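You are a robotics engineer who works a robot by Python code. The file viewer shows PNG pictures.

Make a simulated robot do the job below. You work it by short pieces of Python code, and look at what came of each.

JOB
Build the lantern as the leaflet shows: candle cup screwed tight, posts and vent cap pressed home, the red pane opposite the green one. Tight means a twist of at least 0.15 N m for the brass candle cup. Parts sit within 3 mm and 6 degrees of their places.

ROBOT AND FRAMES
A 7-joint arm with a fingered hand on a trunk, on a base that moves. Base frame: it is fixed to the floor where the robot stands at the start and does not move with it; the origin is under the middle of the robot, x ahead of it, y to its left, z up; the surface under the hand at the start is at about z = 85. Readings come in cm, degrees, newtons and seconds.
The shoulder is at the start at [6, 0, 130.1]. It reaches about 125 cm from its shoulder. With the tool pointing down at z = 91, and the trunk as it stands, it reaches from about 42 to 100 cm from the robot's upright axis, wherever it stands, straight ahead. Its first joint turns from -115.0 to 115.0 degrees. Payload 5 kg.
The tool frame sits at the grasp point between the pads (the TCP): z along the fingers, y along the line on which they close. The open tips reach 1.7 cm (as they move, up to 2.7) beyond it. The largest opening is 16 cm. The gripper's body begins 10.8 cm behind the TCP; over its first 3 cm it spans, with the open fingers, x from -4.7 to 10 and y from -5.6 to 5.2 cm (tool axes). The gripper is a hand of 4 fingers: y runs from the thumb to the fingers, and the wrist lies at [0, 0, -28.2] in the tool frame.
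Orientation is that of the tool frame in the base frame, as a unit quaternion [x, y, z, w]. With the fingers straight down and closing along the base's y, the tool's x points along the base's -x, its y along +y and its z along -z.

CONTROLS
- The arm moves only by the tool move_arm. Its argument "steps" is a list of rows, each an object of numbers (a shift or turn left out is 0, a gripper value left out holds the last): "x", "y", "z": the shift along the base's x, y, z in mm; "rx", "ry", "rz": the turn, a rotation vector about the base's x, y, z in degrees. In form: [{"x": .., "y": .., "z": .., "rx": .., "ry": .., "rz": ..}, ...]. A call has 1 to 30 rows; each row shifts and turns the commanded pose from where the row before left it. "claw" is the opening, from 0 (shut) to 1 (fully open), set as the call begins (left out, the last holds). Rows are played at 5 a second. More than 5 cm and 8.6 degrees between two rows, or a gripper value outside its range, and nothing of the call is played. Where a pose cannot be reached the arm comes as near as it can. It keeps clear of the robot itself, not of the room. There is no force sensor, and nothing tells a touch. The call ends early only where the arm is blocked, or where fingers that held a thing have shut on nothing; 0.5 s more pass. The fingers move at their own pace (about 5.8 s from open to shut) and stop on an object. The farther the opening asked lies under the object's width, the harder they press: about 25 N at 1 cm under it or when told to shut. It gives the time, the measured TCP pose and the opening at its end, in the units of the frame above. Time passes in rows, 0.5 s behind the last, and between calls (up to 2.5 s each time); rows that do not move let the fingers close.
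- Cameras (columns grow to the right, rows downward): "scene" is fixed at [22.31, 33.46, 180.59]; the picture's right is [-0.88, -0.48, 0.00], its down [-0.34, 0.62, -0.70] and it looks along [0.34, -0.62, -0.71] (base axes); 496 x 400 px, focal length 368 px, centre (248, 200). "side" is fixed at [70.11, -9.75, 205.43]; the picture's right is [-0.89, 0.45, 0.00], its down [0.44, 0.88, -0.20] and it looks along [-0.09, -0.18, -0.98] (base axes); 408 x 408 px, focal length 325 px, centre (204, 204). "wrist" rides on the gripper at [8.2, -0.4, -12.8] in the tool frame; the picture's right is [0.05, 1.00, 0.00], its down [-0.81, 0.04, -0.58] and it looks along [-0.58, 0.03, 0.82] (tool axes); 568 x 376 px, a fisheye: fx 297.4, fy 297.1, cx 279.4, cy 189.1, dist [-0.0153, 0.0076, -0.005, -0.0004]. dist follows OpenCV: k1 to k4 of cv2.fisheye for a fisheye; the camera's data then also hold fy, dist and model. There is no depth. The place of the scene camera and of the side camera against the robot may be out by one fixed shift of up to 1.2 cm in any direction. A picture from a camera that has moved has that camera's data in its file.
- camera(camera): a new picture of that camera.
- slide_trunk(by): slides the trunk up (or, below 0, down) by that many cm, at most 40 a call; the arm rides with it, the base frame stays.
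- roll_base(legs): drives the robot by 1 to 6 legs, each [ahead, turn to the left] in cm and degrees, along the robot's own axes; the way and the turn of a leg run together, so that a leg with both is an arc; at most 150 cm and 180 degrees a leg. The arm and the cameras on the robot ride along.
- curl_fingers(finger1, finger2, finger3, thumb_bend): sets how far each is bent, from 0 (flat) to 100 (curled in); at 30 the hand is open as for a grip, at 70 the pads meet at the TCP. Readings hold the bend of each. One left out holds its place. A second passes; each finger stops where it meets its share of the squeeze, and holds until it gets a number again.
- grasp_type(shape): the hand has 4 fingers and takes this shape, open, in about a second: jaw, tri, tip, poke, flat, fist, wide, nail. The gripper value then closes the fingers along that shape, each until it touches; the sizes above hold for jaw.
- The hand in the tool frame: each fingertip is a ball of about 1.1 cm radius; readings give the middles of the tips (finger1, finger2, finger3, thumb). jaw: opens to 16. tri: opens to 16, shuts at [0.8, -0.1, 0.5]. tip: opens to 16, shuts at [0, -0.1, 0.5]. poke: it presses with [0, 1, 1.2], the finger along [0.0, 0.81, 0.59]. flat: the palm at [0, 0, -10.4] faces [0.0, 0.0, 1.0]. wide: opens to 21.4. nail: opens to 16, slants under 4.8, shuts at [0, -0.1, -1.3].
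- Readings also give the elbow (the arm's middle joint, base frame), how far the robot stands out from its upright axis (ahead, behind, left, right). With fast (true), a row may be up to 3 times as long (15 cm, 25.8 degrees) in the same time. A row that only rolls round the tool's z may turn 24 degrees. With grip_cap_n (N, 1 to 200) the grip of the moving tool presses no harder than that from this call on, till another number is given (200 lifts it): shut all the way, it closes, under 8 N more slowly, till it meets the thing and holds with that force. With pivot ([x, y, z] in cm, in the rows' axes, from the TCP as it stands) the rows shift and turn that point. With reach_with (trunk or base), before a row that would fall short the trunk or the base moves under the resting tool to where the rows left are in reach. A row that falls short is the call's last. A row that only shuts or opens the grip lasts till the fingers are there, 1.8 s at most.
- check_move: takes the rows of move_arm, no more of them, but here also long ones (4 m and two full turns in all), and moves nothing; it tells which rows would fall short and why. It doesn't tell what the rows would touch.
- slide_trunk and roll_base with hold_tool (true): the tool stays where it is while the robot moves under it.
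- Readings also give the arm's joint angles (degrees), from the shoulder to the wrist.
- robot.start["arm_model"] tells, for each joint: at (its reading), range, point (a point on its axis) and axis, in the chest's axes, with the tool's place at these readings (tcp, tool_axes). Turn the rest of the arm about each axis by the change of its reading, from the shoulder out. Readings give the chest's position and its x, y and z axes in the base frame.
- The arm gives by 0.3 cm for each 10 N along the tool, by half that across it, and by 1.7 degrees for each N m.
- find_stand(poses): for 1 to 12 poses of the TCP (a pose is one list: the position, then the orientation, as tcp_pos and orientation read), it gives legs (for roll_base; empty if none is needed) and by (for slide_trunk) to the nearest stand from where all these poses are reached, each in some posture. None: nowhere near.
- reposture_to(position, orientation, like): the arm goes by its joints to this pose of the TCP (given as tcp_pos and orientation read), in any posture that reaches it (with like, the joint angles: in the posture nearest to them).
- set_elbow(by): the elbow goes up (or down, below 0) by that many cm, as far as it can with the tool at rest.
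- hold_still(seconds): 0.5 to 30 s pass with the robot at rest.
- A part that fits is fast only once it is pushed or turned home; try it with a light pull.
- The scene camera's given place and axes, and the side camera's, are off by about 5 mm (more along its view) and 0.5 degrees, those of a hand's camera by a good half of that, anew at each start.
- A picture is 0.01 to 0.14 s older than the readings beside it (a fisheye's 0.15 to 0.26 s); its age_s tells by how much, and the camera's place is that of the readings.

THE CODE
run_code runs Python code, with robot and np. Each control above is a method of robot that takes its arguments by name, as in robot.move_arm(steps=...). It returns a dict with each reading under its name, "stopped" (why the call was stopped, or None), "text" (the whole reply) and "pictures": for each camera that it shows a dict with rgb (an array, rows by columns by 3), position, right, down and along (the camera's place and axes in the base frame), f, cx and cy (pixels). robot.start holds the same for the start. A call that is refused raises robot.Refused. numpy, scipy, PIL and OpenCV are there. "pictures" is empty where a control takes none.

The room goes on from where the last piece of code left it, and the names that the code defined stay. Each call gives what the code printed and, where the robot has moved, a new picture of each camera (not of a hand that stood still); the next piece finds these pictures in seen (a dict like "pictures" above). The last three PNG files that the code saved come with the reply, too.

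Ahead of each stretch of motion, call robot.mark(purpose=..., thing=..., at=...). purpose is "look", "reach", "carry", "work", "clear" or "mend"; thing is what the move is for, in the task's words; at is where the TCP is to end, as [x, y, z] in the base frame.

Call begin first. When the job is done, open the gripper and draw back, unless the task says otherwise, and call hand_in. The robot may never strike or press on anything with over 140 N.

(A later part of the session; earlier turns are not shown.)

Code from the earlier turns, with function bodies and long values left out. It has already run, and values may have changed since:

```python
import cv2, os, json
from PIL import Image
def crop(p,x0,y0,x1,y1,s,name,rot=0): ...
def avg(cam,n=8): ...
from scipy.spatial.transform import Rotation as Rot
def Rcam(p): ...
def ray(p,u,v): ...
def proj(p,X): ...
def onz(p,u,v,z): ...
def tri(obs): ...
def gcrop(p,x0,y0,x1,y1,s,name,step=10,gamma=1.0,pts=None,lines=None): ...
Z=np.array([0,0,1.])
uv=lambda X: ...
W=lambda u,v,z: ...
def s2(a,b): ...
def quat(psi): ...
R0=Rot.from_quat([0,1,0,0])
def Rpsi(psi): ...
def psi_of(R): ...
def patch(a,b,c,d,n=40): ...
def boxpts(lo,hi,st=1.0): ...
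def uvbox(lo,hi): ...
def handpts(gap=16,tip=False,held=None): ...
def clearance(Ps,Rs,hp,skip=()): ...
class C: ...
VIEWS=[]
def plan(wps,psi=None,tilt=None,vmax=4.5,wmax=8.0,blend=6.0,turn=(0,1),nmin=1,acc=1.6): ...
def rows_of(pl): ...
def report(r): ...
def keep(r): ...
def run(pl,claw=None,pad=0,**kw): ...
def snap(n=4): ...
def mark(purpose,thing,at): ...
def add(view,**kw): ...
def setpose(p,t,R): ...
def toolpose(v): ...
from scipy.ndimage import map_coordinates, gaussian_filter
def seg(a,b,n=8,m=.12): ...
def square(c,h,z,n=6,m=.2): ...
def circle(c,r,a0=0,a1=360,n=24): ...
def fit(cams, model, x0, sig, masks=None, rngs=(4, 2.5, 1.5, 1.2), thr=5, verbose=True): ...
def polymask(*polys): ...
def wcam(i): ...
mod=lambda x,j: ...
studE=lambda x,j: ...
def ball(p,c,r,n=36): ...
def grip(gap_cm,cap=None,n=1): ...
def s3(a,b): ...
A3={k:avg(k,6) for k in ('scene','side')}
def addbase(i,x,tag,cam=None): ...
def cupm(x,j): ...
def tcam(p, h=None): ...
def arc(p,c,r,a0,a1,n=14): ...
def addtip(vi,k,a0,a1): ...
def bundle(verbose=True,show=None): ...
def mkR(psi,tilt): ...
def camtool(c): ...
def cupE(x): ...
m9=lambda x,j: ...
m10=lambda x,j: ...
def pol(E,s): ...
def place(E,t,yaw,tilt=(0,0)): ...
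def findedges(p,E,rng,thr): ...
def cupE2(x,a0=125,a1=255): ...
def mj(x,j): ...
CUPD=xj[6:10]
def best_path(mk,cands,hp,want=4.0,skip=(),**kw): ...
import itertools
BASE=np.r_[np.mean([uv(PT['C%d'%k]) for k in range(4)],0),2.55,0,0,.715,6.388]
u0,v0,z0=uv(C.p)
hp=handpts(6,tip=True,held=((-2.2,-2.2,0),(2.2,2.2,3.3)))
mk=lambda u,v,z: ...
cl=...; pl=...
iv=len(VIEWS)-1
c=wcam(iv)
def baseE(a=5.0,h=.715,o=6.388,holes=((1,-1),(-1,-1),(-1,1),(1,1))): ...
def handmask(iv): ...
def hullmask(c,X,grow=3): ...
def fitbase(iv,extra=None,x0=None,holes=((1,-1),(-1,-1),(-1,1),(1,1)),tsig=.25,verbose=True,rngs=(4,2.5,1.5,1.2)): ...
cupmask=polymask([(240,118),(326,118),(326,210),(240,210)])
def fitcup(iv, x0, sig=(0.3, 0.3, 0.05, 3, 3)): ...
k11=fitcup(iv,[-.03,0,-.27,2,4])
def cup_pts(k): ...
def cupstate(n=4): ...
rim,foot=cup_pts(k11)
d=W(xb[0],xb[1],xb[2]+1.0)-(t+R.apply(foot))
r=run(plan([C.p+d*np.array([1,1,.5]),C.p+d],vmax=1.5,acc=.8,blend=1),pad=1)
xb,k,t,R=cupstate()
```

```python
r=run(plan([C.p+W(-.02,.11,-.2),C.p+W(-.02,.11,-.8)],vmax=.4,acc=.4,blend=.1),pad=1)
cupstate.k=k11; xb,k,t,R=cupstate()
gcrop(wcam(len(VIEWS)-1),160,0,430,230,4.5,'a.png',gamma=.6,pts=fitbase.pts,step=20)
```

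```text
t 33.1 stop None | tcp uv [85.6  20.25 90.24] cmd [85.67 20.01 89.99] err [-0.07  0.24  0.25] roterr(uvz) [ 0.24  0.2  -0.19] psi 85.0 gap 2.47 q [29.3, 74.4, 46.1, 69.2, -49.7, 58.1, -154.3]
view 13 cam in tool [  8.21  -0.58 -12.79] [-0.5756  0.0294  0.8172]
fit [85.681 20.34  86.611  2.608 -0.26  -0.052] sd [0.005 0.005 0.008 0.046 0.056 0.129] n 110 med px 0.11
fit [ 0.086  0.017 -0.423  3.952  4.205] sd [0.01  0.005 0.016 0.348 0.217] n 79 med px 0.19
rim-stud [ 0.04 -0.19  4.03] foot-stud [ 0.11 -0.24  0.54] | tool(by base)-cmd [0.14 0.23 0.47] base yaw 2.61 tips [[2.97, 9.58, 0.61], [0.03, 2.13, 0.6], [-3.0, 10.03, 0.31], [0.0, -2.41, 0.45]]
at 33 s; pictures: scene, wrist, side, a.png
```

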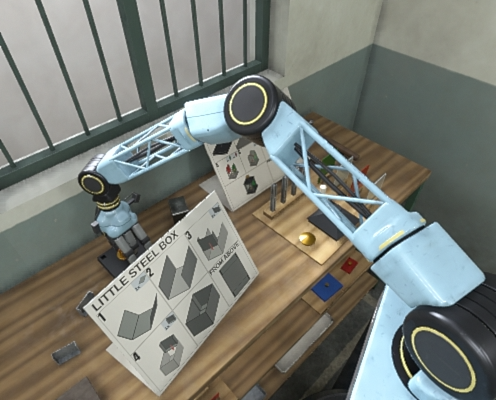

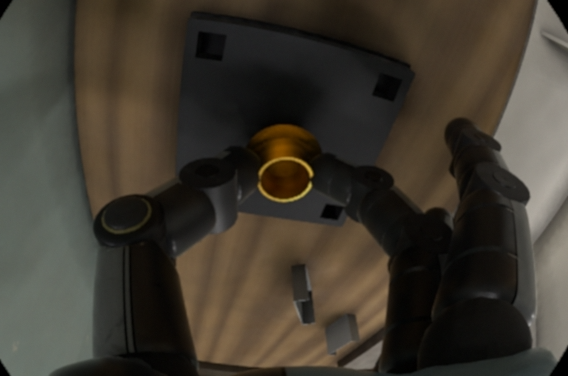

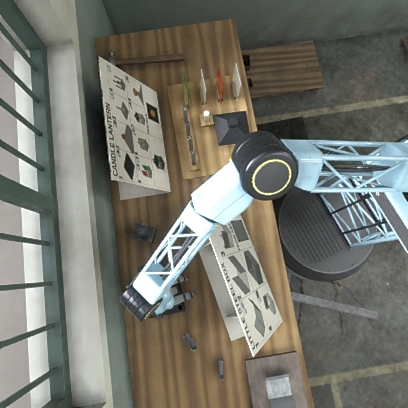

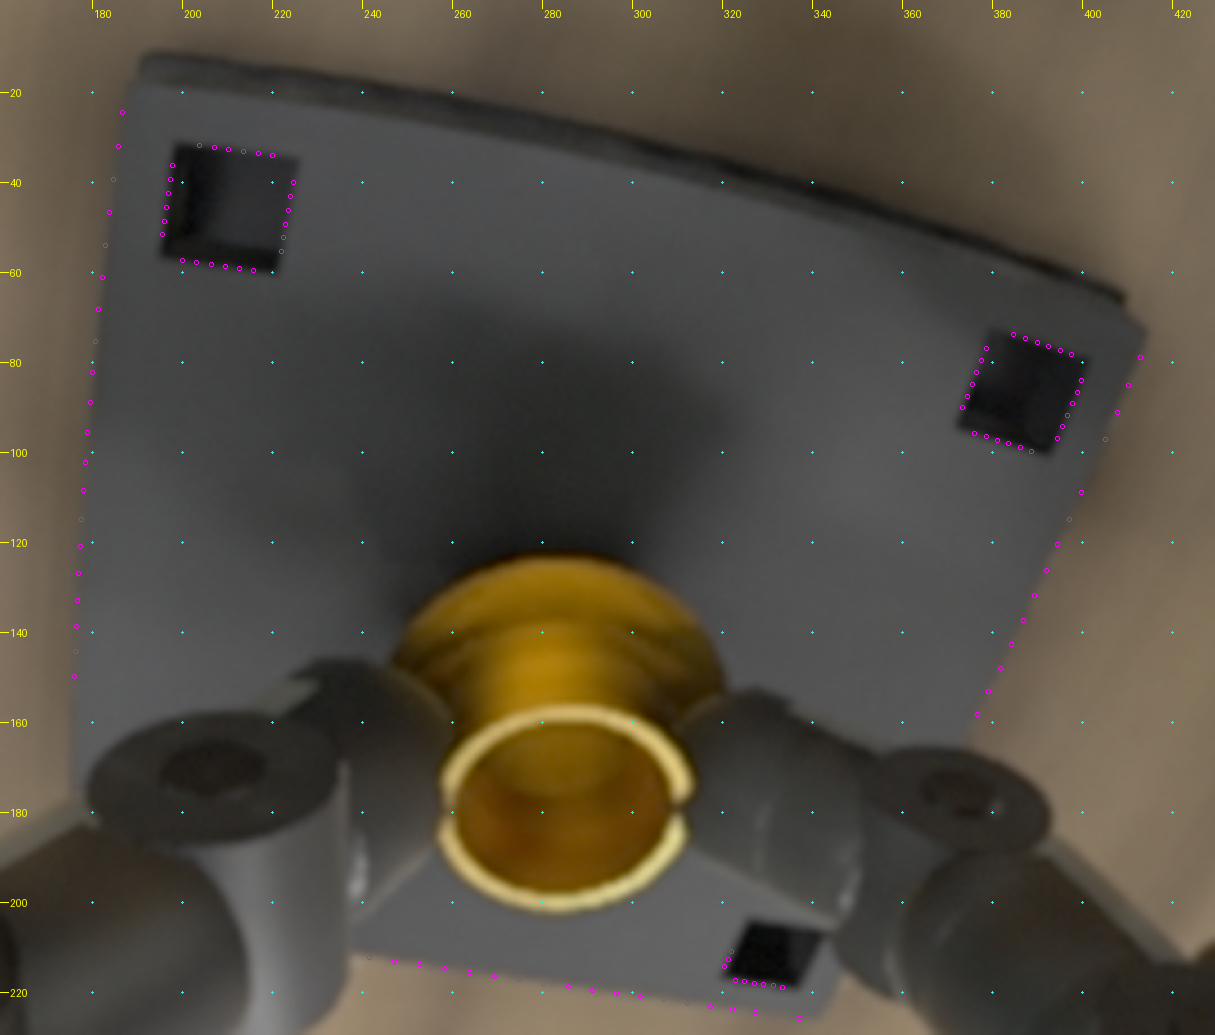

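```python
def screw(dpsi,pivot,dz=0,shift=np.zeros(3),step=8.0):
    n=int(np.ceil(abs(dpsi)/step)); f=np.arange(1,n+1)/n; rel=C.p-pivot
    Ps=np.array([pivot+Rot.from_euler('z',dpsi*a,degrees=True).apply(rel)+(Z*dz+shift)*a for a in f]); ps=C.psi+dpsi*f
    return dict(Ps=Ps,Rs=[mkR(a,C.tilt) for a in ps],psis=ps,tilts=np.tile(C.tilt,(n,1)))
def tipx(iv):
    out=[]; p=tcam(VIEWS[iv]); a=VIEWS[11]['rgbf'].mean(-1); b=VIEWS[iv]['rgbf'].mean(-1)
    for k,a0,a1 in((3,60,115),(1,70,130)):
        c0=np.array([[0,0,0],[0,2.15,.57],[0,0,0],[0,-2.41,.45]][k])
        m=lambda x,j:arc(p,c0+np.array([x[0],0,0]),1.32 if k==3 else 1.04,a0,a1)
        out.append(round(fit([p],m,[0.],[.5],thr=2,rngs=(3,1.5),verbose=False)[0],3))
    return out
def twist(xb,R):  # the hand's turn against the base, less its aim
    return np.degrees((R*C.R.inv()).as_rotvec())[2]+BASE[3]-xb[3]
print('lag',twist(xb,R),tipx(13),tipx(12))
mark('work','candle cup',W(BASE[0],BASE[1],90.2))
PIV=C.p+W(-.03,.06,0)
r=run(screw(-110,PIV,dz=-.05),pad=1)
cupstate.k=k11; xb,k,t,R=cupstate(); print('lag',twist(xb,R),tipx(len(VIEWS)-1))
gcrop(wcam(len(VIEWS)-1),130,0,450,250,4,'a.png',gamma=.6,pts=fitbase.pts,step=20)
```

```text
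lag -0.33863474776709923 [np.float64(-0.073), np.float64(0.03)] [np.float64(-0.074), np.float64(0.032)]
t 36.2 stop None | tcp uv [85.62 20.39 90.04] cmd [85.57 20.07 89.94] err [0.05 0.32 0.1 ] roterr(uvz) [ 0.22 -0.34 -0.32] psi -25.0 gap 2.39 q [17.8, 64.0, 21.9, 77.1, -30.5, 39.7, -49.9]
view 14 cam in tool [  8.27  -0.46 -12.89] [-0.5761  0.0328  0.8167]
fit [85.75  20.346 86.81  -0.186 -0.203 -0.33 ] sd [0.004 0.005 0.006 0.047 0.127 0.054] n 100 med px 0.1
fit [ 0.048 -0.017 -0.335  1.835  4.001] sd [0.009 0.004 0.016 0.301 0.197] n 79 med px 0.1
rim-stud [-0.25  0.    3.6 ] foot-stud [-0.29  0.08  0.1 ] | tool(by base)-cmd [0.05 0.27 0.18] base yaw -0.19 tips [[2.97, 9.58, 0.61], [0.03, 2.13, 0.6], [-3.0, 10.03, 0.31], [0.0, -2.41, 0.45]]
lag 2.465700750157167 [np.float64(-0.082), np.float64(0.045)]
at 36 s; pictures: scene, wrist, side, a.png
```

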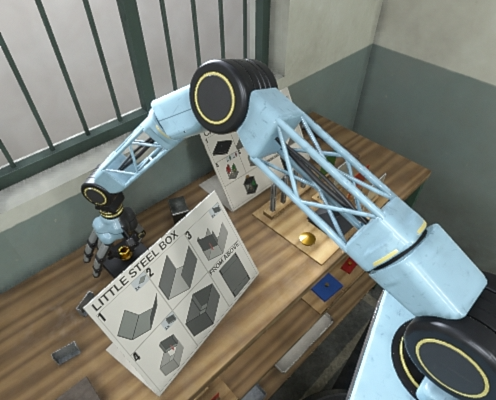

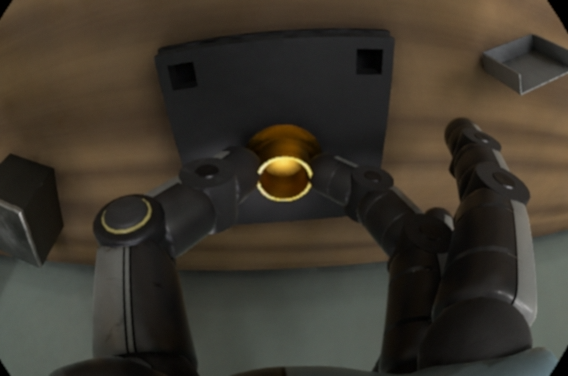

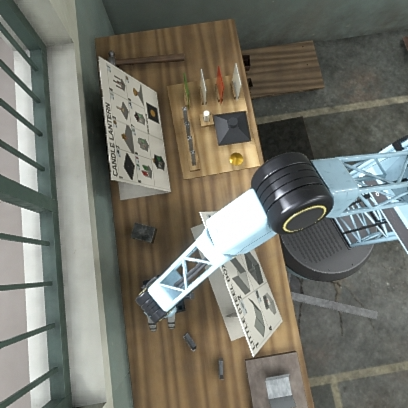

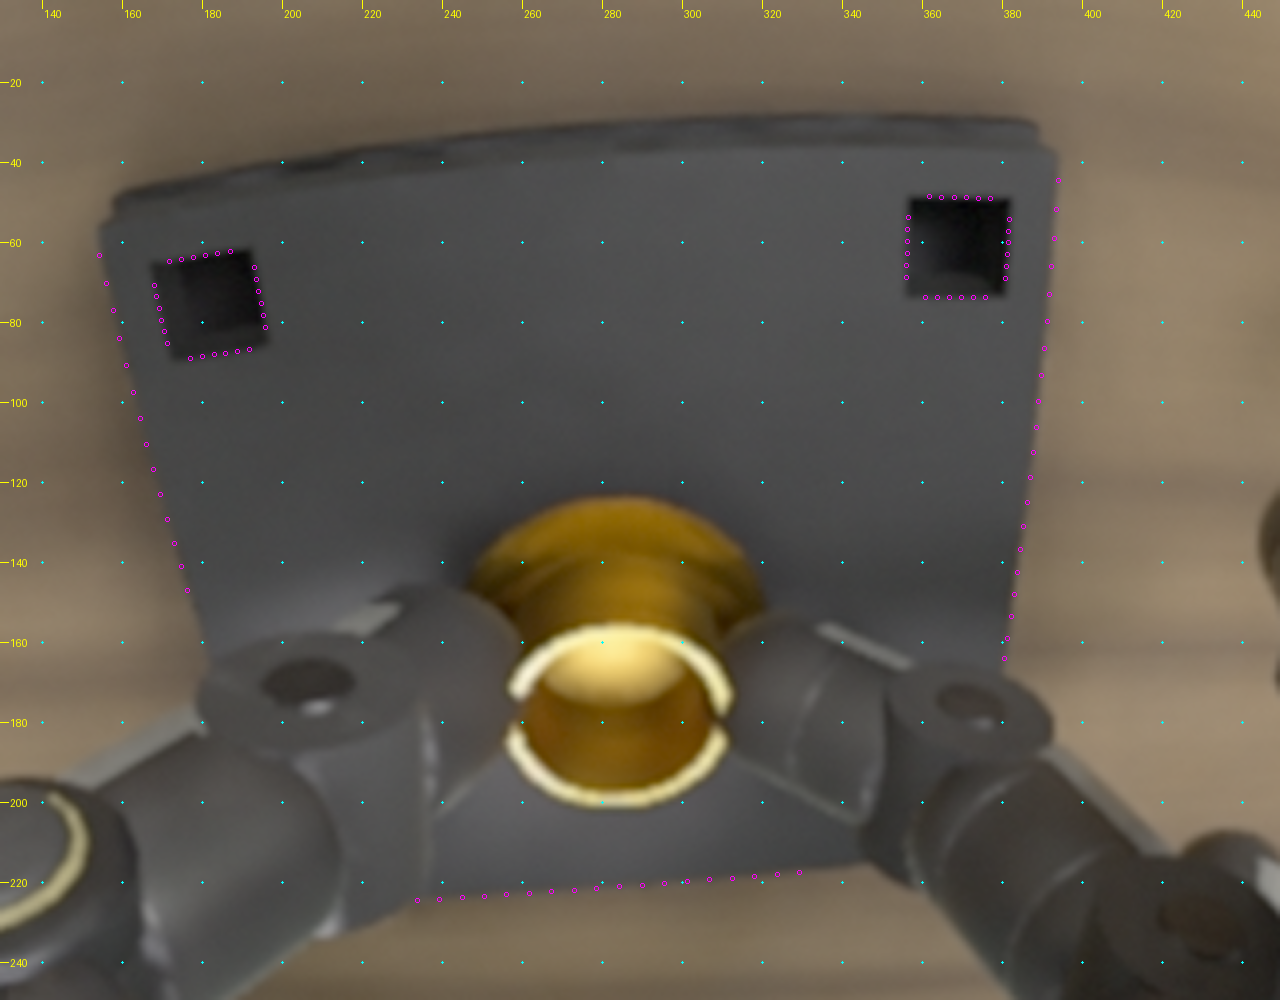

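```python
BASE[3]=xb[3]
def coarse_base(iv,extra=None,yaws=np.arange(-45,45,1.5),d=(0,)):
    c=wcam(iv); g=gaussian_filter(c['rgbf'],(1.5,1.5,0)); gm=np.sqrt(sum(np.gradient(g[...,k],axis=a)**2 for k in range(3) for a in (0,1))); gm=np.minimum(gm,6)
    m=handmask(iv) if extra is None else handmask(iv)|extra; gm[m]=0; E=baseE(); best=[]
    for y in yaws:
        for du in d:
            for dv in d:
                q=proj(c,place(E,BASE[:3]+[du,dv,0],BASE[3]+y)[:,:3]); best.append((map_coordinates(gm,[q[:,1],q[:,0]],order=1).sum(),y,du,dv))
    _,y,du,dv=max(best); x=BASE.copy(); x[:4]+=[du,dv,0,y]; return x
def cupstate(n=4):
    p=snap(n); iv=len(VIEWS)-1; xb=fitbase(iv,cupmask,x0=coarse_base(iv,cupmask),rngs=(5,2.5,1.5,1.2)); k=fitcup(iv,k11,(.3,.3,.1,3,3))
    t,R=camtool(wcam(iv)); rim,foot=cup_pts(k)
    print('stud in tool',R.inv().apply(W(*xb[:3])-t).round(2),'rim-stud',(uv(t+R.apply(rim))-xb[:3]).round(2),'| tool(by base)-cmd',(uv(t-C.p)+BASE[:3]-xb[:3]).round(2),'base yaw',xb[3].round(2),'tips',C.last['fingertips'],tipx(iv))
    return xb,k,t,R
r=run(screw(-32,PIV,dz=-.3),pad=1)
xb,k,t,R=cupstate()
gcrop(wcam(len(VIEWS)-1),130,0,450,250,4,'a.png',gamma=.6,pts=fitbase.pts,step=20)
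```

```text
t 37.4 stop None | tcp uv [85.66 20.43 89.99] cmd [85.58 20.1  89.64] err [0.08 0.33 0.35] roterr(uvz) [ 0.72 -0.14 -0.16] psi -57.0 gap 2.42 q [11.9, 62.9, 13.3, 76.5, -21.7, 38.8, -22.3]
view 15 cam in tool [  8.26  -0.51 -12.9 ] [-0.5797  0.0284  0.8143]
fit [85.683 20.361 86.848 -1.437  0.187  0.156] sd [0.004 0.004 0.007 0.033 0.073 0.054] n 147 med px 0.2
fit [ 0.077 -0.021 -0.377  2.029  3.971] sd [0.009 0.006 0.015 0.416 0.294] n 75 med px 0.1
stud in tool [ 0.13 -0.12  3.19] rim-stud [-0.18  0.07  3.56] | tool(by base)-cmd [0.14 0.25 0.4 ] base yaw -1.44 tips [[2.97, 9.58, 0.61], [0.03, 2.13, 0.6], [-3.0, 10.03, 0.31], [0.0, -2.41, 0.45]] [np.float64(-0.071), np.float64(0.046)]
at 37 s; pictures: scene, wrist, side, a.png
```

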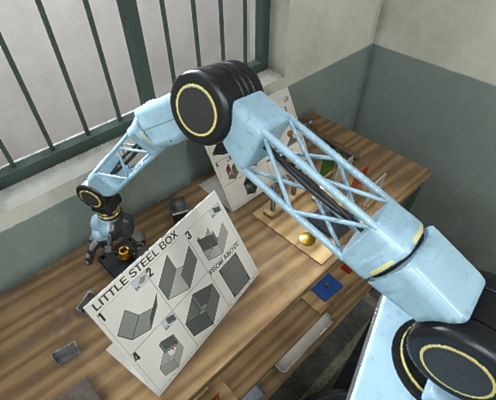

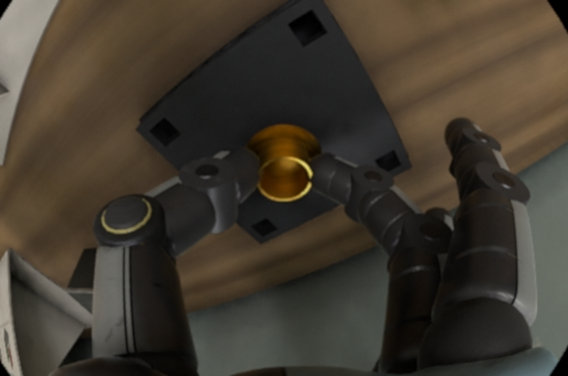

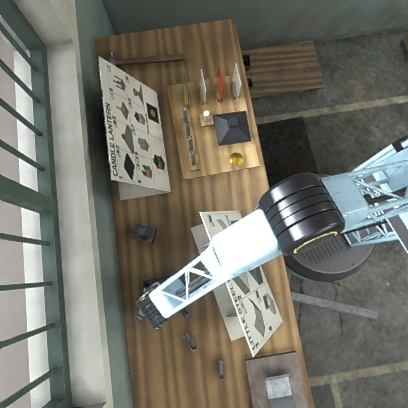

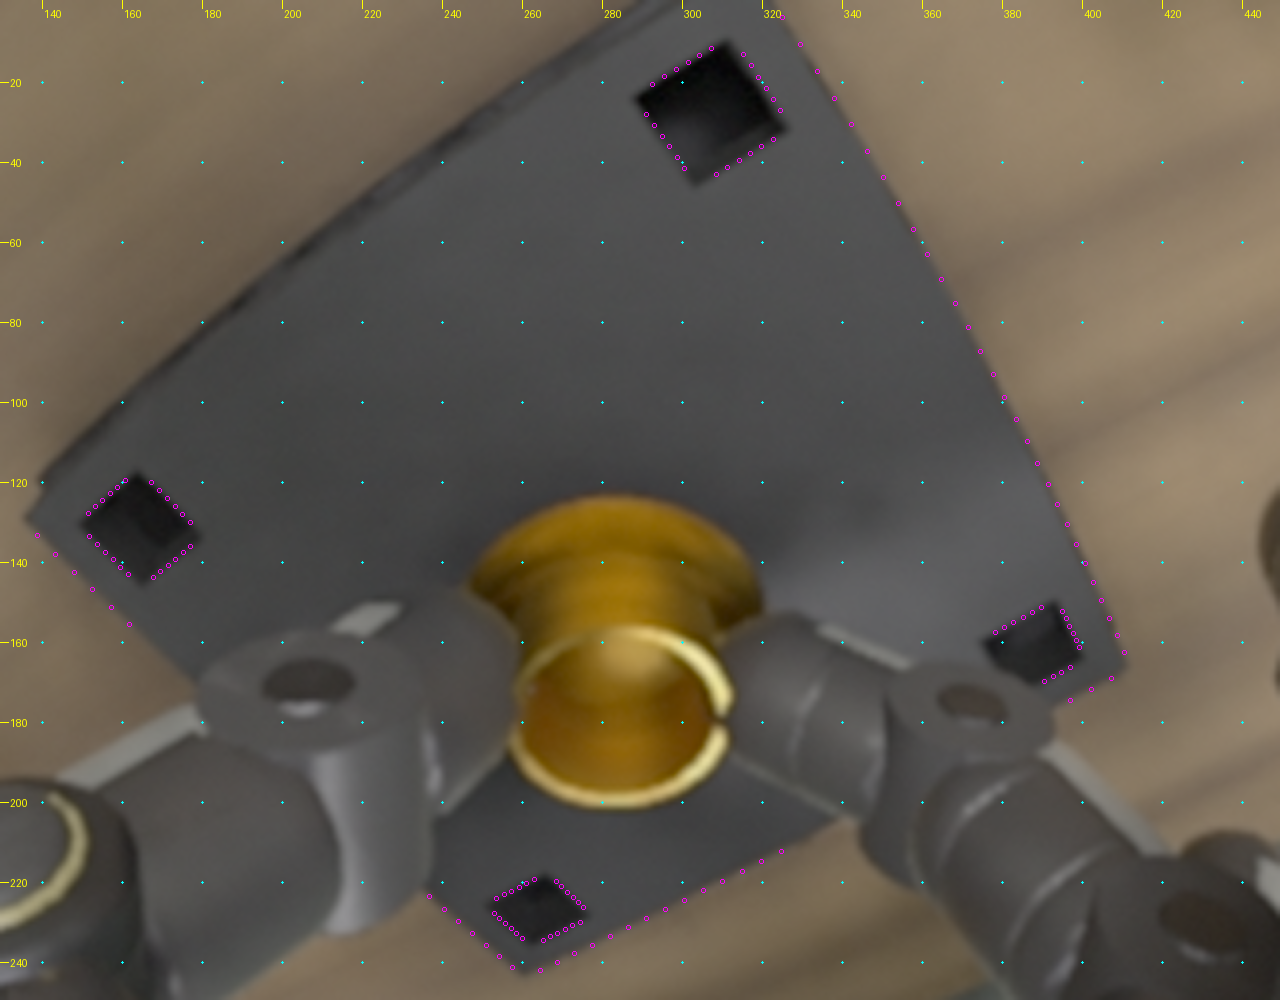

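```python
BASE[3]=xb[3]
pl=screw(-112,PIV,dz=-.12); print(clearance(pl['Ps'],pl['Rs'],np.vstack([boxpts((-4.2,0,-10),(4.2,11.3,1.7)),boxpts((4,-3,-16),(10.5,2.5,-10.8))])))
r=run(pl,pad=1)
xb,k,t,R=cupstate()
gcrop(wcam(len(VIEWS)-1),130,0,450,250,4,'a.png',gamma=.6,pts=fitbase.pts,step=20)
```

```text
{'steel leaflet': 13.8, 'lantern leaflet': 25.8, 'wall': 2.7, 'window': 13.7, 'box': 6.6, 'endpiece': 8.3, 'posts': 38.5, 'panes': 60.9, 'candle': 56.7, 'chimney': 56.8}
t 40.5 stop None | tcp uv [85.85 20.32 89.86] cmd [85.69 20.12 89.52] err [0.16 0.2  0.34] roterr(uvz) [-0.36 -0.42 -0.07] psi -169.0 gap 2.43 q [-3.0, 66.4, -11.8, 67.8, 9.4, 49.7, 70.7]
view 16 cam in tool [  7.98  -0.44 -13.03] [-0.5754  0.0289  0.8174]
fit [85.653 20.255 86.798 -0.838 -0.03  -0.408] sd [0.005 0.006 0.017 0.036 0.152 0.061] n 103 med px 0.19
fit [ 0.078 -0.035 -0.391  1.4    4.158] sd [0.01  0.006 0.018 0.393 0.281] n 77 med px 0.2
stud in tool [ 0.1  -0.14  3.18] rim-stud [0.17 0.15 3.56] | tool(by base)-cmd [0.21 0.25 0.5 ] base yaw -0.84 tips [[2.97, 9.58, 0.61], [0.03, 2.13, 0.6], [-3.0, 10.03, 0.31], [0.0, -2.41, 0.45]] [np.float64(-0.071), np.float64(0.058)]
at 40 s; pictures: scene, wrist, side, a.png
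```

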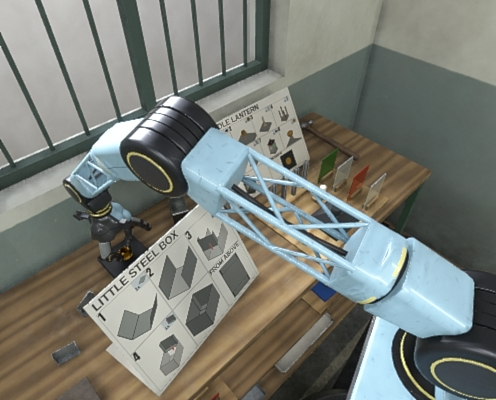

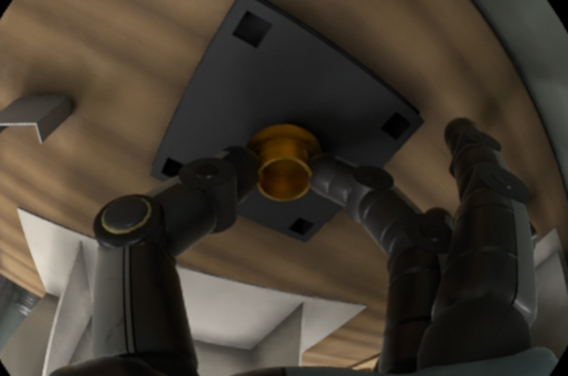

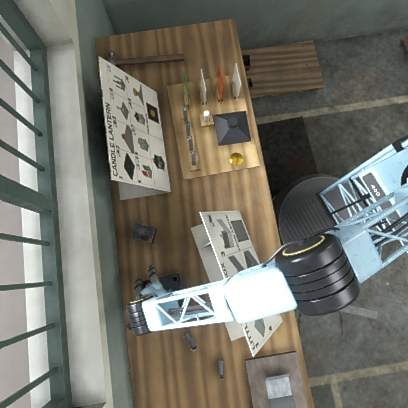

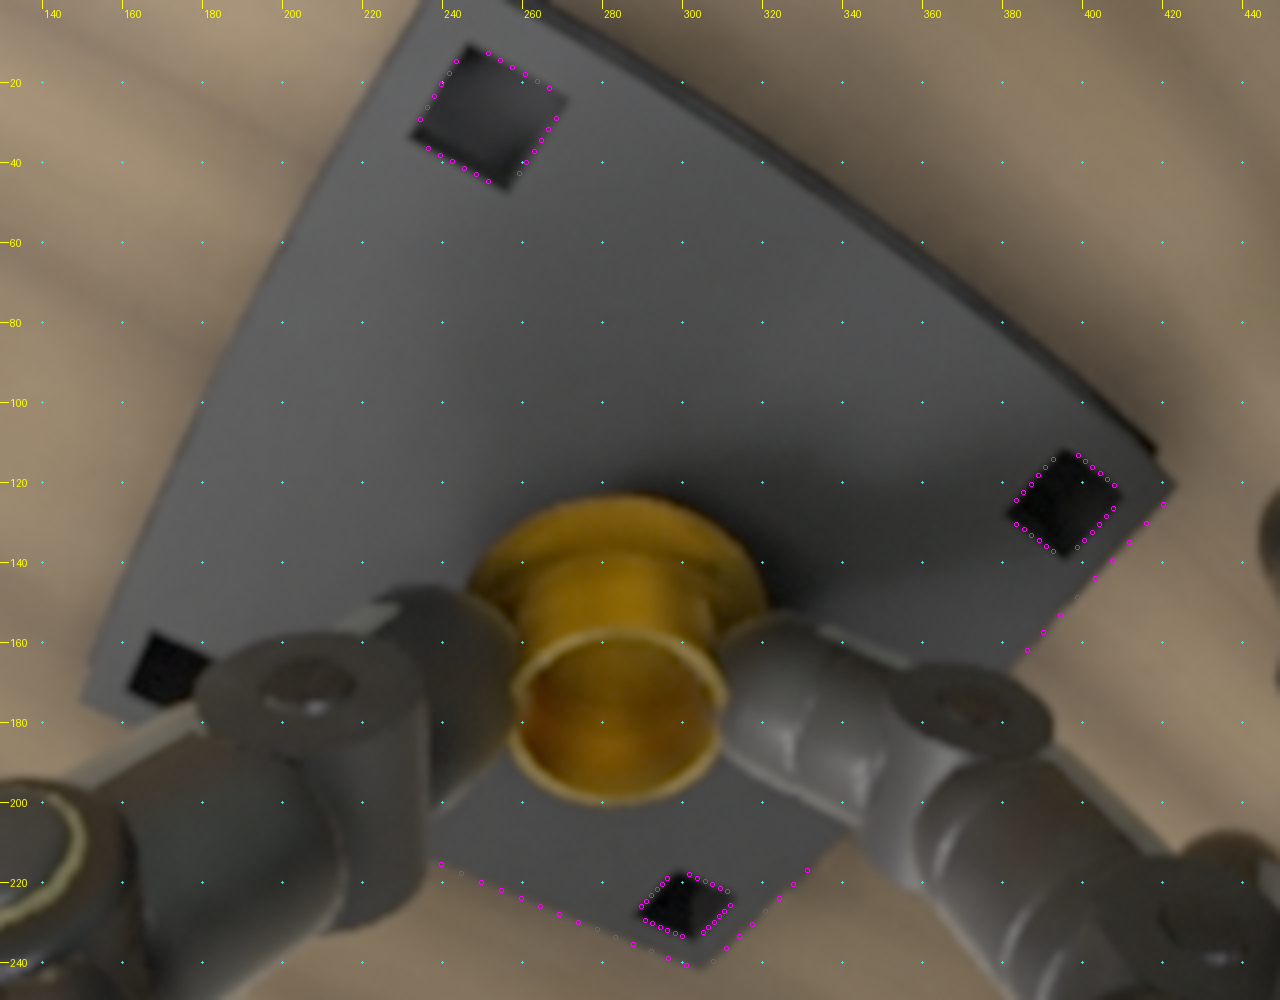

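```python
BASE[3]=xb[3]
pl=screw(-104,PIV,dz=-.05); print(clearance(pl['Ps'],pl['Rs'],np.vstack([boxpts((-4.2,0,-10),(4.2,11.3,1.7)),boxpts((4,-3,-16),(10.5,2.5,-10.8))])))
ck=robot.check_move(steps=rows_of(pl))['text']; print(ck); assert 'every row' in ck
r=run(pl,pad=1); print([l for l in r['text'].split('\n') if 'allow' in l])
xb,k,t,R=cupstate()
gcrop(wcam(len(VIEWS)-1),130,0,450,250,4,'a.png',gamma=.6,pts=fitbase.pts,step=20)
```

```text
{'steel leaflet': 14.1, 'lantern leaflet': 25.1, 'wall': 2.7, 'window': 12.9, 'box': 6.5, 'endpiece': 9.4, 'posts': 36.5, 'panes': 59.6, 'candle': 54.8, 'chimney': 53.6}
every row is in reach
fingertips at the last pose, as now bent (base frame): [[78.0, -9.7, 89.3], [85.6, -7.1, 89.2], [77.9, -3.7, 90.0], [90.1, -7.3, 89.2]]
t 43.4 stop None | tcp uv [85.73 20.14 89.94] cmd [85.67 20.02 89.47] err [0.06 0.12 0.47] roterr(uvz) [ 0.08  0.   -0.25] psi -273.0 gap 2.45 q [-9.0, 68.7, -27.9, 69.1, 37.9, 53.6, 155.6]
["joints allow a turn about the tool's z of: [20.0, -360.0]"]
view 17 cam in tool [  8.08  -0.4  -12.91] [-0.5776  0.0291  0.8159]
fit [85.747 20.336 86.868 -2.061 -0.03  -0.254] sd [0.004 0.005 0.01  0.036 0.051 0.13 ] n 125 med px 0.2
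fit [ 0.089 -0.053 -0.426  2.45   4.536] sd [0.009 0.004 0.015 0.321 0.198] n 78 med px 0.11
stud in tool [ 0.1  -0.16  3.13] rim-stud [ 0.07 -0.24  3.55] | tool(by base)-cmd [0.1  0.16 0.51] base yaw -2.06 tips [[2.97, 9.58, 0.61], [0.0, 2.11, 0.53], [-3.0, 10.03, 0.31], [0.0, -2.41, 0.45]] [np.float64(-0.064), np.float64(0.034)]
at 43 s; pictures: scene, wrist, side, a.png
```

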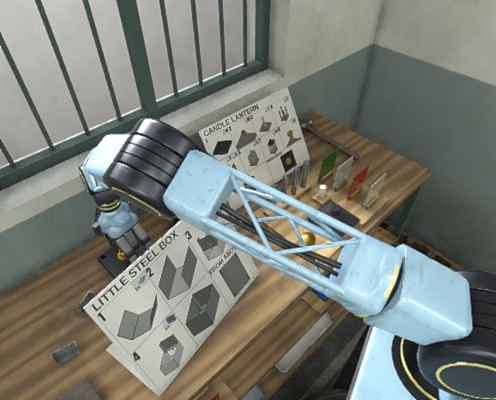

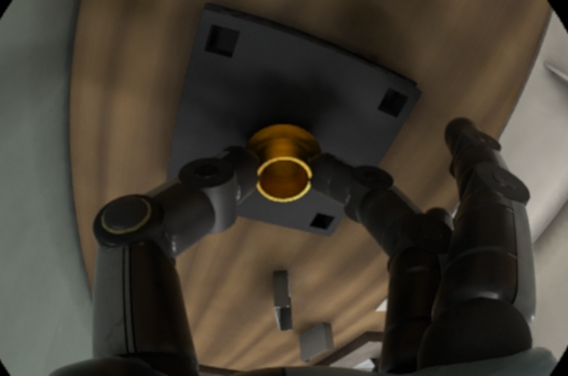

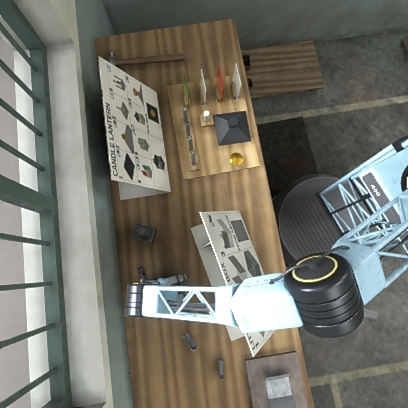

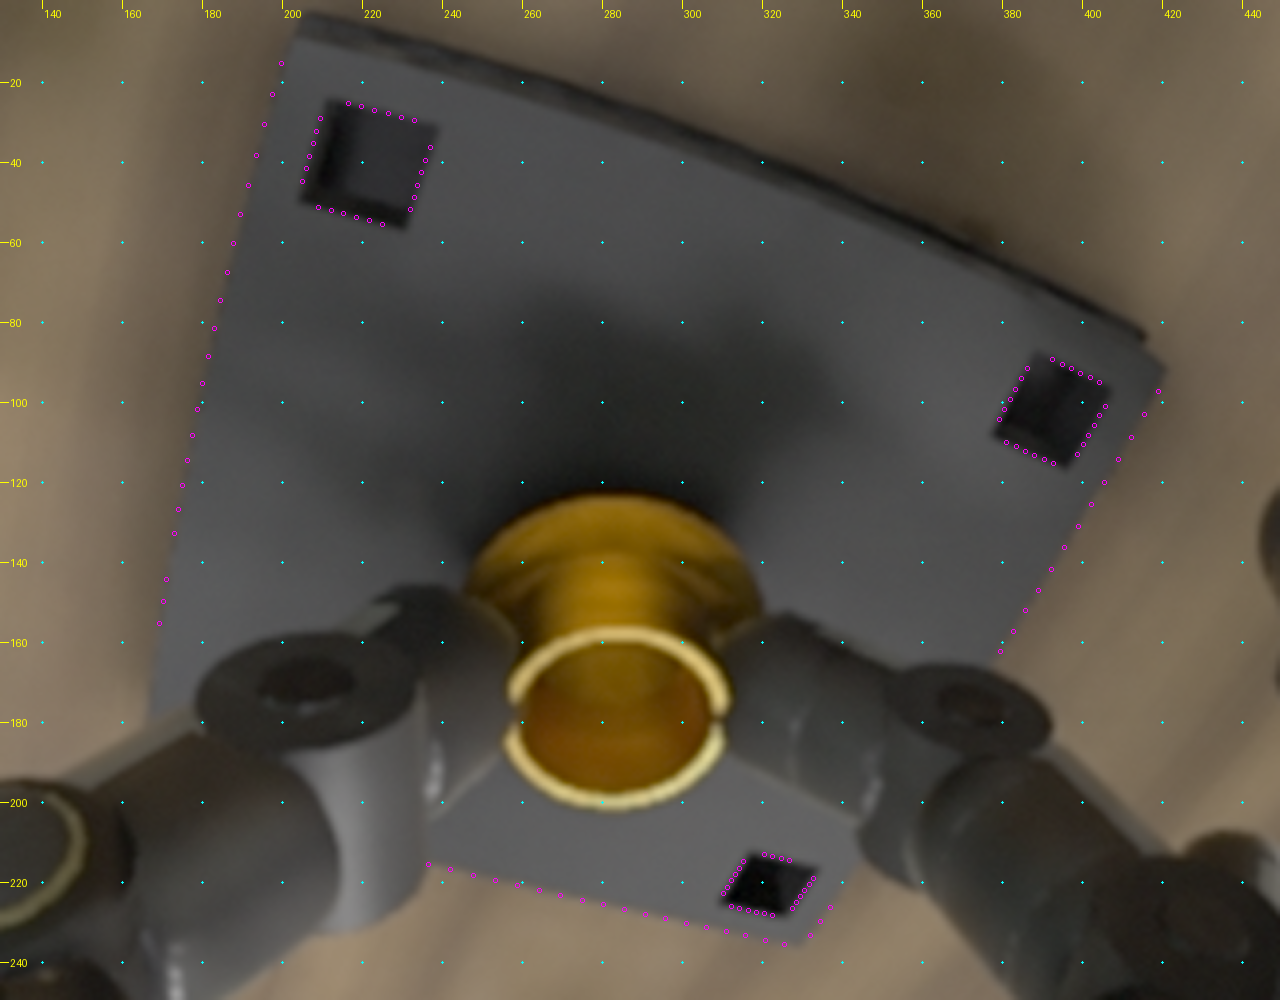

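```python
res={}
for iv,y in [(11,2.5),(12,2.5),(13,2.6),(14,-.2),(15,-1.4),(16,-.8),(17,-2.1)]:
    x0=BASE.copy(); x0[3]=y
    xb=fitbase(iv,cupmask,x0=x0,tsig=.15,verbose=False); c=wcam(iv); t,R=camtool(c)
    f=lambda x,j:place(np.vstack([pol(circle((0,0,x[0]),x[2],0,360,48),1),pol(circle((0,0,x[0]),x[1],0,360,48),-1)]),xb[:3]+uv(R.apply([0,1,0]))*x[3],0,xb[4:6])
    # start on the rim's ray
    o,d=ray(c,284,178.5); hs=np.linspace(2,10,400); e=[np.linalg.norm(proj(c,W(*xb[:3])+Z*h)-[284,178.5]) for h in hs]
    x=fit([c],f,[hs[np.argmin(e)],1.43,1.22,0],[1,.1,.1,.3],rngs=(2,1.5,1,1),masks=[polymask([(250,170),(266,170),(266,186),(250,186)],[(303,170),(318,170),(318,187),(303,187)])],verbose=False)
    print(iv,'base',xb.round(2),'stud in tool',R.inv().apply(W(*xb[:3])-t).round(3),'rim h,ro,ri,dy',x.round(3),'rim px',proj(c,f(x,0)[:48,:3].mean(0)).round(2))
I=[gcrop(wcam(i),0,0,568,376,1.2,None,gamma=.6,step=400,lines=[[W(100.44,a,85.25) for a in range(0,70,5)]]) for i in (13,14,15,17)]
Image.fromarray(np.vstack([np.hstack(I[:2]),np.hstack(I[2:])])).save('a.png')
A4=avg('scene',6)
I=[gcrop(A3['scene'],90,215,160,285,9,None,gamma=.6),gcrop(A4,90,215,160,285,9,None,gamma=.6)]
Image.fromarray(np.hstack(I)).save('b.png')
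I=[gcrop(wcam(9),325,205,375,255,12,None),gcrop(wcam(10),335,235,385,285,12,None)]
Image.fromarray(np.hstack(I)).save('c.png')
```

```text
11 base [85.79 20.25 86.85  2.48  0.2  -0.11] stud in tool [ 0.846 -0.165  7.871] rim h,ro,ri,dy [ 8.519  1.384  1.203 -0.163] rim px [284.59 179.95]
12 base [85.69 20.35 86.66  2.58 -0.27 -0.24] stud in tool [ 0.204 -0.225  4.216] rim h,ro,ri,dy [4.301 1.457 1.262 0.079] rim px [284.6  179.98]
13 base [85.68 20.34 86.61  2.61 -0.25 -0.04] stud in tool [ 0.194 -0.14   3.611] rim h,ro,ri,dy [3.77  1.435 1.242 0.032] rim px [284.84 180.12]
14 base [85.75 20.35 86.81 -0.17 -0.15 -0.3 ] stud in tool [ 0.072 -0.131  3.271] rim h,ro,ri,dy [ 3.304  1.445  1.235 -0.009] rim px [284.05 179.67]
15 base [85.68 20.36 86.85 -1.44  0.16  0.15] stud in tool [ 0.127 -0.119  3.195] rim h,ro,ri,dy [ 3.311  1.432  1.24  -0.037] rim px [284.06 179.67]
16 base [85.65 20.25 86.79 -0.84 -0.03 -0.36] stud in tool [ 0.1   -0.139  3.182] rim h,ro,ri,dy [ 3.267  1.428  1.251 -0.007] rim px [283.78 179.8 ]
17 base [85.75 20.34 86.86 -2.05 -0.03 -0.19] stud in tool [ 0.099 -0.165  3.135] rim h,ro,ri,dy [3.232 1.436 1.239 0.007] rim px [283.44 180.01]
at 43 s; pictures: a.png, b.png, c.png
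```

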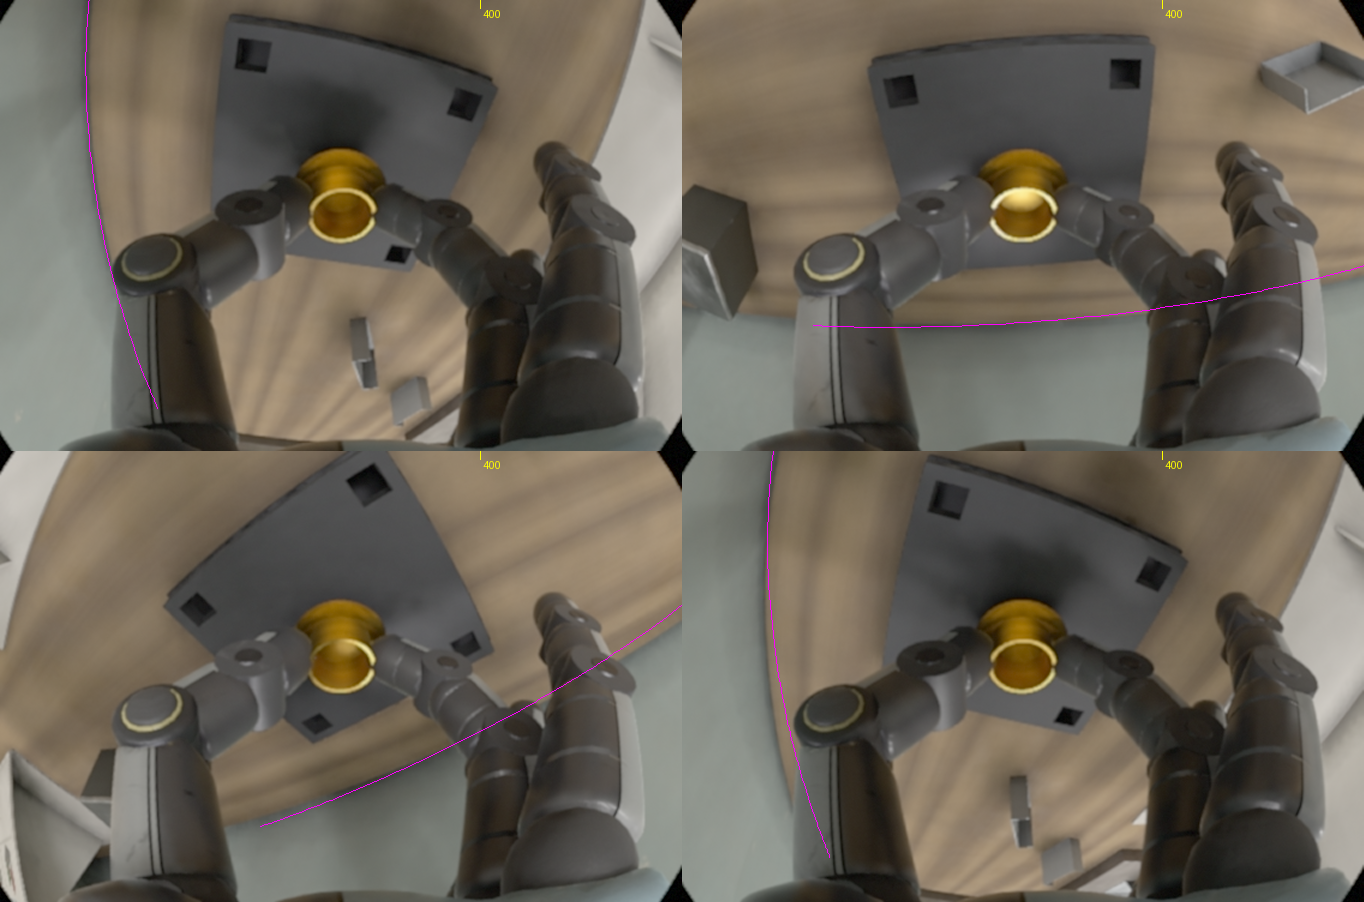

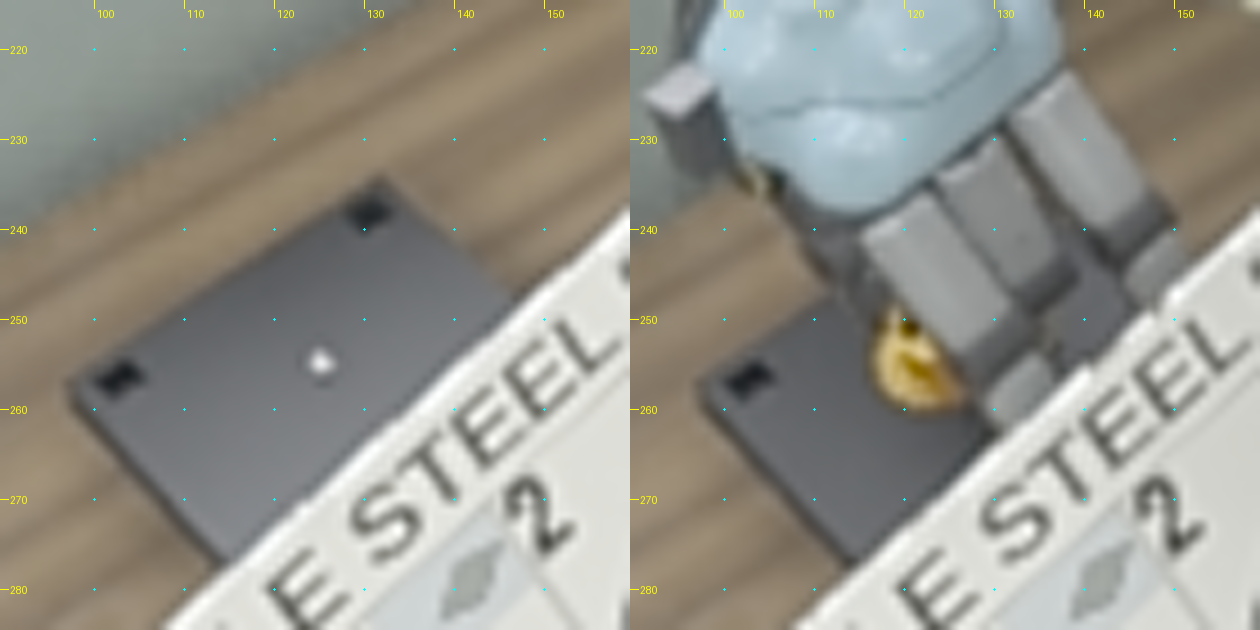

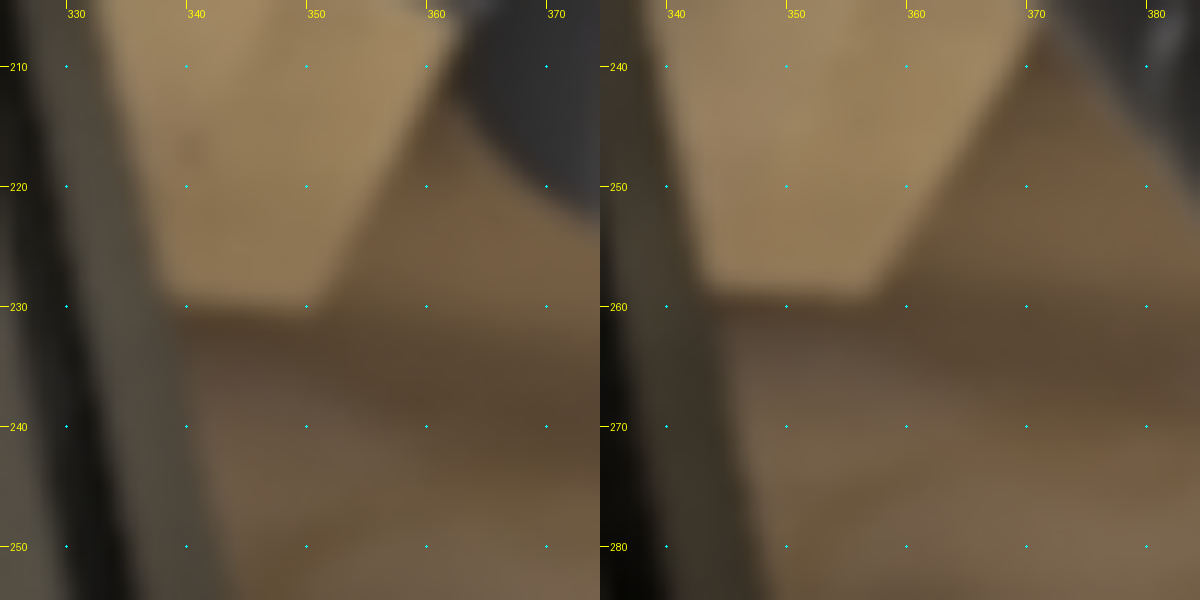

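```python
BASE[3]=2.5
def cat(*pls): return dict(Ps=np.vstack([a['Ps'] for a in pls]),Rs=sum([list(a['Rs']) for a in pls],[]),psis=np.concatenate([a['psis'] for a in pls]),tilts=np.vstack([a['tilts'] for a in pls]))
def chain(*fs):
    sv=(C.p,C.R,C.psi,C.tilt); out=[]
    try:
        for f in fs:
            pl=f(); out.append(pl); C.p,C.R,C.psi,C.tilt=pl['Ps'][-1],pl['Rs'][-1],float(pl['psis'][-1]),pl['tilts'][-1]
    finally: C.p,C.R,C.psi,C.tilt=sv
    return cat(*out)
def settle(s=.5):
    r=robot.hold_still(seconds=s); keep(r); return r
PIV=W(85.66,20.09,89.72)
mark('work','candle cup',W(BASE[0],BASE[1],90))
pl=chain(lambda:plan([PIV],tilt=(0,0,0),nmin=3),lambda:screw(358,PIV,step=22.5))
r=run(pl,claw=4.8/16); print(r['fingertips'])
r=grip(0)
xb,k,t,R=cupstate()
```

```text
t 48.6 stop None | tcp uv [85.71 20.18 89.94] cmd [85.66 20.09 89.72] err [0.05 0.09 0.22] roterr(uvz) [-0.16 -0.04 -0.11] psi 85.0 gap 4.89 q [29.7, 75.0, 48.6, 71.7, -58.8, 58.6, -147.6]
[[3.0, 12.2, -1.3], [0.07, 3.41, 0.57], [-3.03, 12.44, -1.53], [0.03, -3.61, 0.39]]
t 51.2 stop None | tcp uv [85.74 20.17 89.9 ] cmd [85.66 20.09 89.72] err [0.08 0.08 0.18] roterr(uvz) [-0.24  0.27 -0.27] psi 85.0 gap 2.59 q [29.6, 75.1, 48.6, 71.4, -58.7, 58.9, -147.7]
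bend [21.0, 65.0, 24.0, 63.0] tips [[3.07, 10.26, 0.14], [-0.04, 2.23, 0.66], [-2.98, 9.79, 0.33], [0.0, -2.45, 0.3]]
view 18 cam in tool [  8.22  -0.39 -12.8 ] [-0.5763  0.0299  0.8167]
fit [85.769 20.302 86.832  2.589 -0.305 -0.066] sd [0.005 0.005 0.008 0.037 0.058 0.124] n 121 med px 0.19
fit [ 0.084 -0.076 -0.507  0.073  0.444] sd [0.009 0.006 0.015 0.398 0.243] n 80 med px 0.2
stud in tool [-0.14 -0.07  3.07] rim-stud [ 0.07 -0.2   3.58] | tool(by base)-cmd [0.11 0.09 0.2 ] base yaw 2.59 tips [[3.07, 10.26, 0.14], [-0.04, 2.23, 0.66], [-2.98, 9.79, 0.33], [0.0, -2.45, 0.3]] [np.float64(-0.072), np.float64(0.053)]
at 51 s; pictures: scene, wrist, side
```

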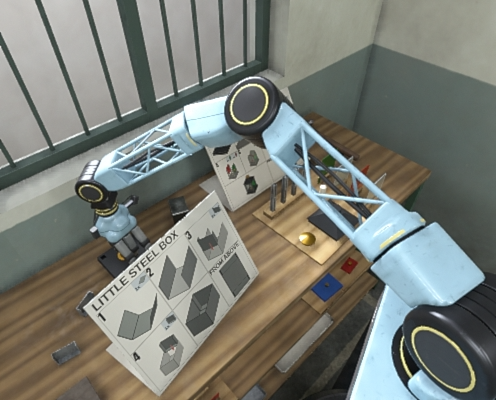

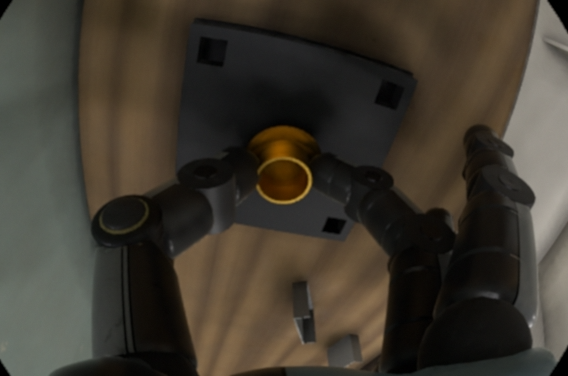

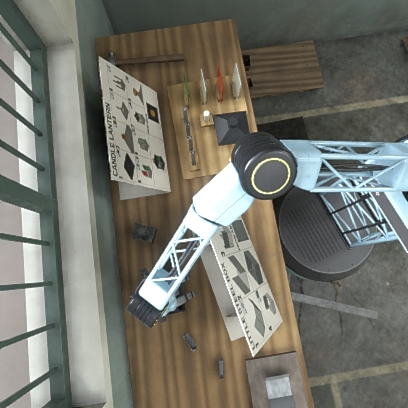

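```python
def rimh(iv,xb):
    c=wcam(iv); t,R=camtool(c)
    f=lambda x,j:place(np.vstack([pol(circle((0,0,x[0]),x[2],0,360,48),1),pol(circle((0,0,x[0]),x[1],0,360,48),-1)]),xb[:3]+uv(R.apply([0,1,0]))*x[3],0,xb[4:6])
    return fit([c],f,[3.2,1.43,1.22,0],[1,.1,.1,.3],rngs=(2,1.5,1,1),masks=[polymask([(250,170),(266,170),(266,186),(250,186)],[(303,170),(318,170),(318,187),(303,187)])],verbose=False)[0]
def cupstate(n=4):
    p=snap(n); iv=len(VIEWS)-1; xb=fitbase(iv,cupmask,x0=coarse_base(iv,cupmask),rngs=(5,2.5,1.5,1.2),tsig=.15)
    t,R=camtool(wcam(iv))
    print('  stud in tool',R.inv().apply(W(*xb[:3])-t).round(2),'rim h',rimh(iv,xb).round(3),'| tool(by base)-cmd',(uv(t-C.p)+BASE[:3]-xb[:3]).round(2),'base yaw',xb[3].round(2),'lag',twist(xb,R).round(2),'tips',C.last['fingertips'][1::2],tipx(iv))
    return xb,t,R
print(rimh(18,xb),twist(xb,R))
PIV=C.p+W(.03,.11,0)
for i in range(2):
    r=run(screw(-90,PIV,dz=-.2 if i==0 else -.025,step=8.3)); report(settle())
    xb,t,R=cupstate()
    if abs(twist(xb,R))>.5: break
```

```text
3.2297224750996953 -0.29890068880506826
t 54.0 stop None | tcp uv [85.61 20.33 89.8 ] cmd [85.58 20.23 89.52] err [0.03 0.1  0.28] roterr(uvz) [ 0.31 -0.27 -0.27] psi -5.0 gap 2.57 q [23.9, 69.7, 35.4, 72.0, -44.1, 51.5, -63.8]
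t 54.5 stop None | tcp uv [85.62 20.33 89.8 ] cmd [85.58 20.23 89.52] err [0.04 0.1  0.28] roterr(uvz) [ 0.36 -0.02 -0.27] psi -5.0 gap 2.57 q [23.9, 69.7, 35.5, 72.0, -44.1, 51.5, -63.9]
view 19 cam in tool [  8.3   -0.47 -12.89] [-0.5788  0.0307  0.815 ]
fit [85.731 20.258 86.811  2.607 -0.199  0.227] sd [0.004 0.004 0.007 0.033 0.099 0.051] n 116 med px 0.1
  stud in tool [-0.13 -0.08  3.04] rim h 3.21 | tool(by base)-cmd [0.07 0.12 0.37] base yaw 2.61 lag -0.29 tips [[-0.02, 2.18, 0.61], [0.0, -2.45, 0.3]] [np.float64(-0.153), np.float64(0.061)]
t 57.1 stop None | tcp uv [85.71 20.52 89.77] cmd [85.72 20.31 89.49] err [-0.01  0.21  0.28] roterr(uvz) [ 0.44 -0.38 -0.27] psi -95.0 gap 2.52 q [14.2, 65.3, 17.3, 72.1, -22.4, 45.3, 14.5]
t 57.6 stop None | tcp uv [85.72 20.5  89.76] cmd [85.72 20.31 89.49] err [-0.    0.19  0.27] roterr(uvz) [ 0.29 -0.43  0.06] psi -95.0 gap 2.52 q [14.1, 65.4, 17.2, 72.0, -22.5, 45.4, 14.3]
view 20 cam in tool [  8.1   -0.49 -12.95] [-0.5779  0.0311  0.8155]
fit [85.702 20.249 86.812  2.688  0.31  -0.072] sd [0.004 0.004 0.007 0.032 0.052 0.098] n 123 med px 0.1
  stud in tool [-0.19 -0.06  3.03] rim h 3.187 | tool(by base)-cmd [0.07 0.2  0.38] base yaw 2.69 lag -0.12 tips [[0.02, 2.15, 0.66], [0.0, -2.45, 0.3]] [np.float64(-0.142), np.float64(0.067)]
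at 58 s; pictures: scene, wrist, side
```

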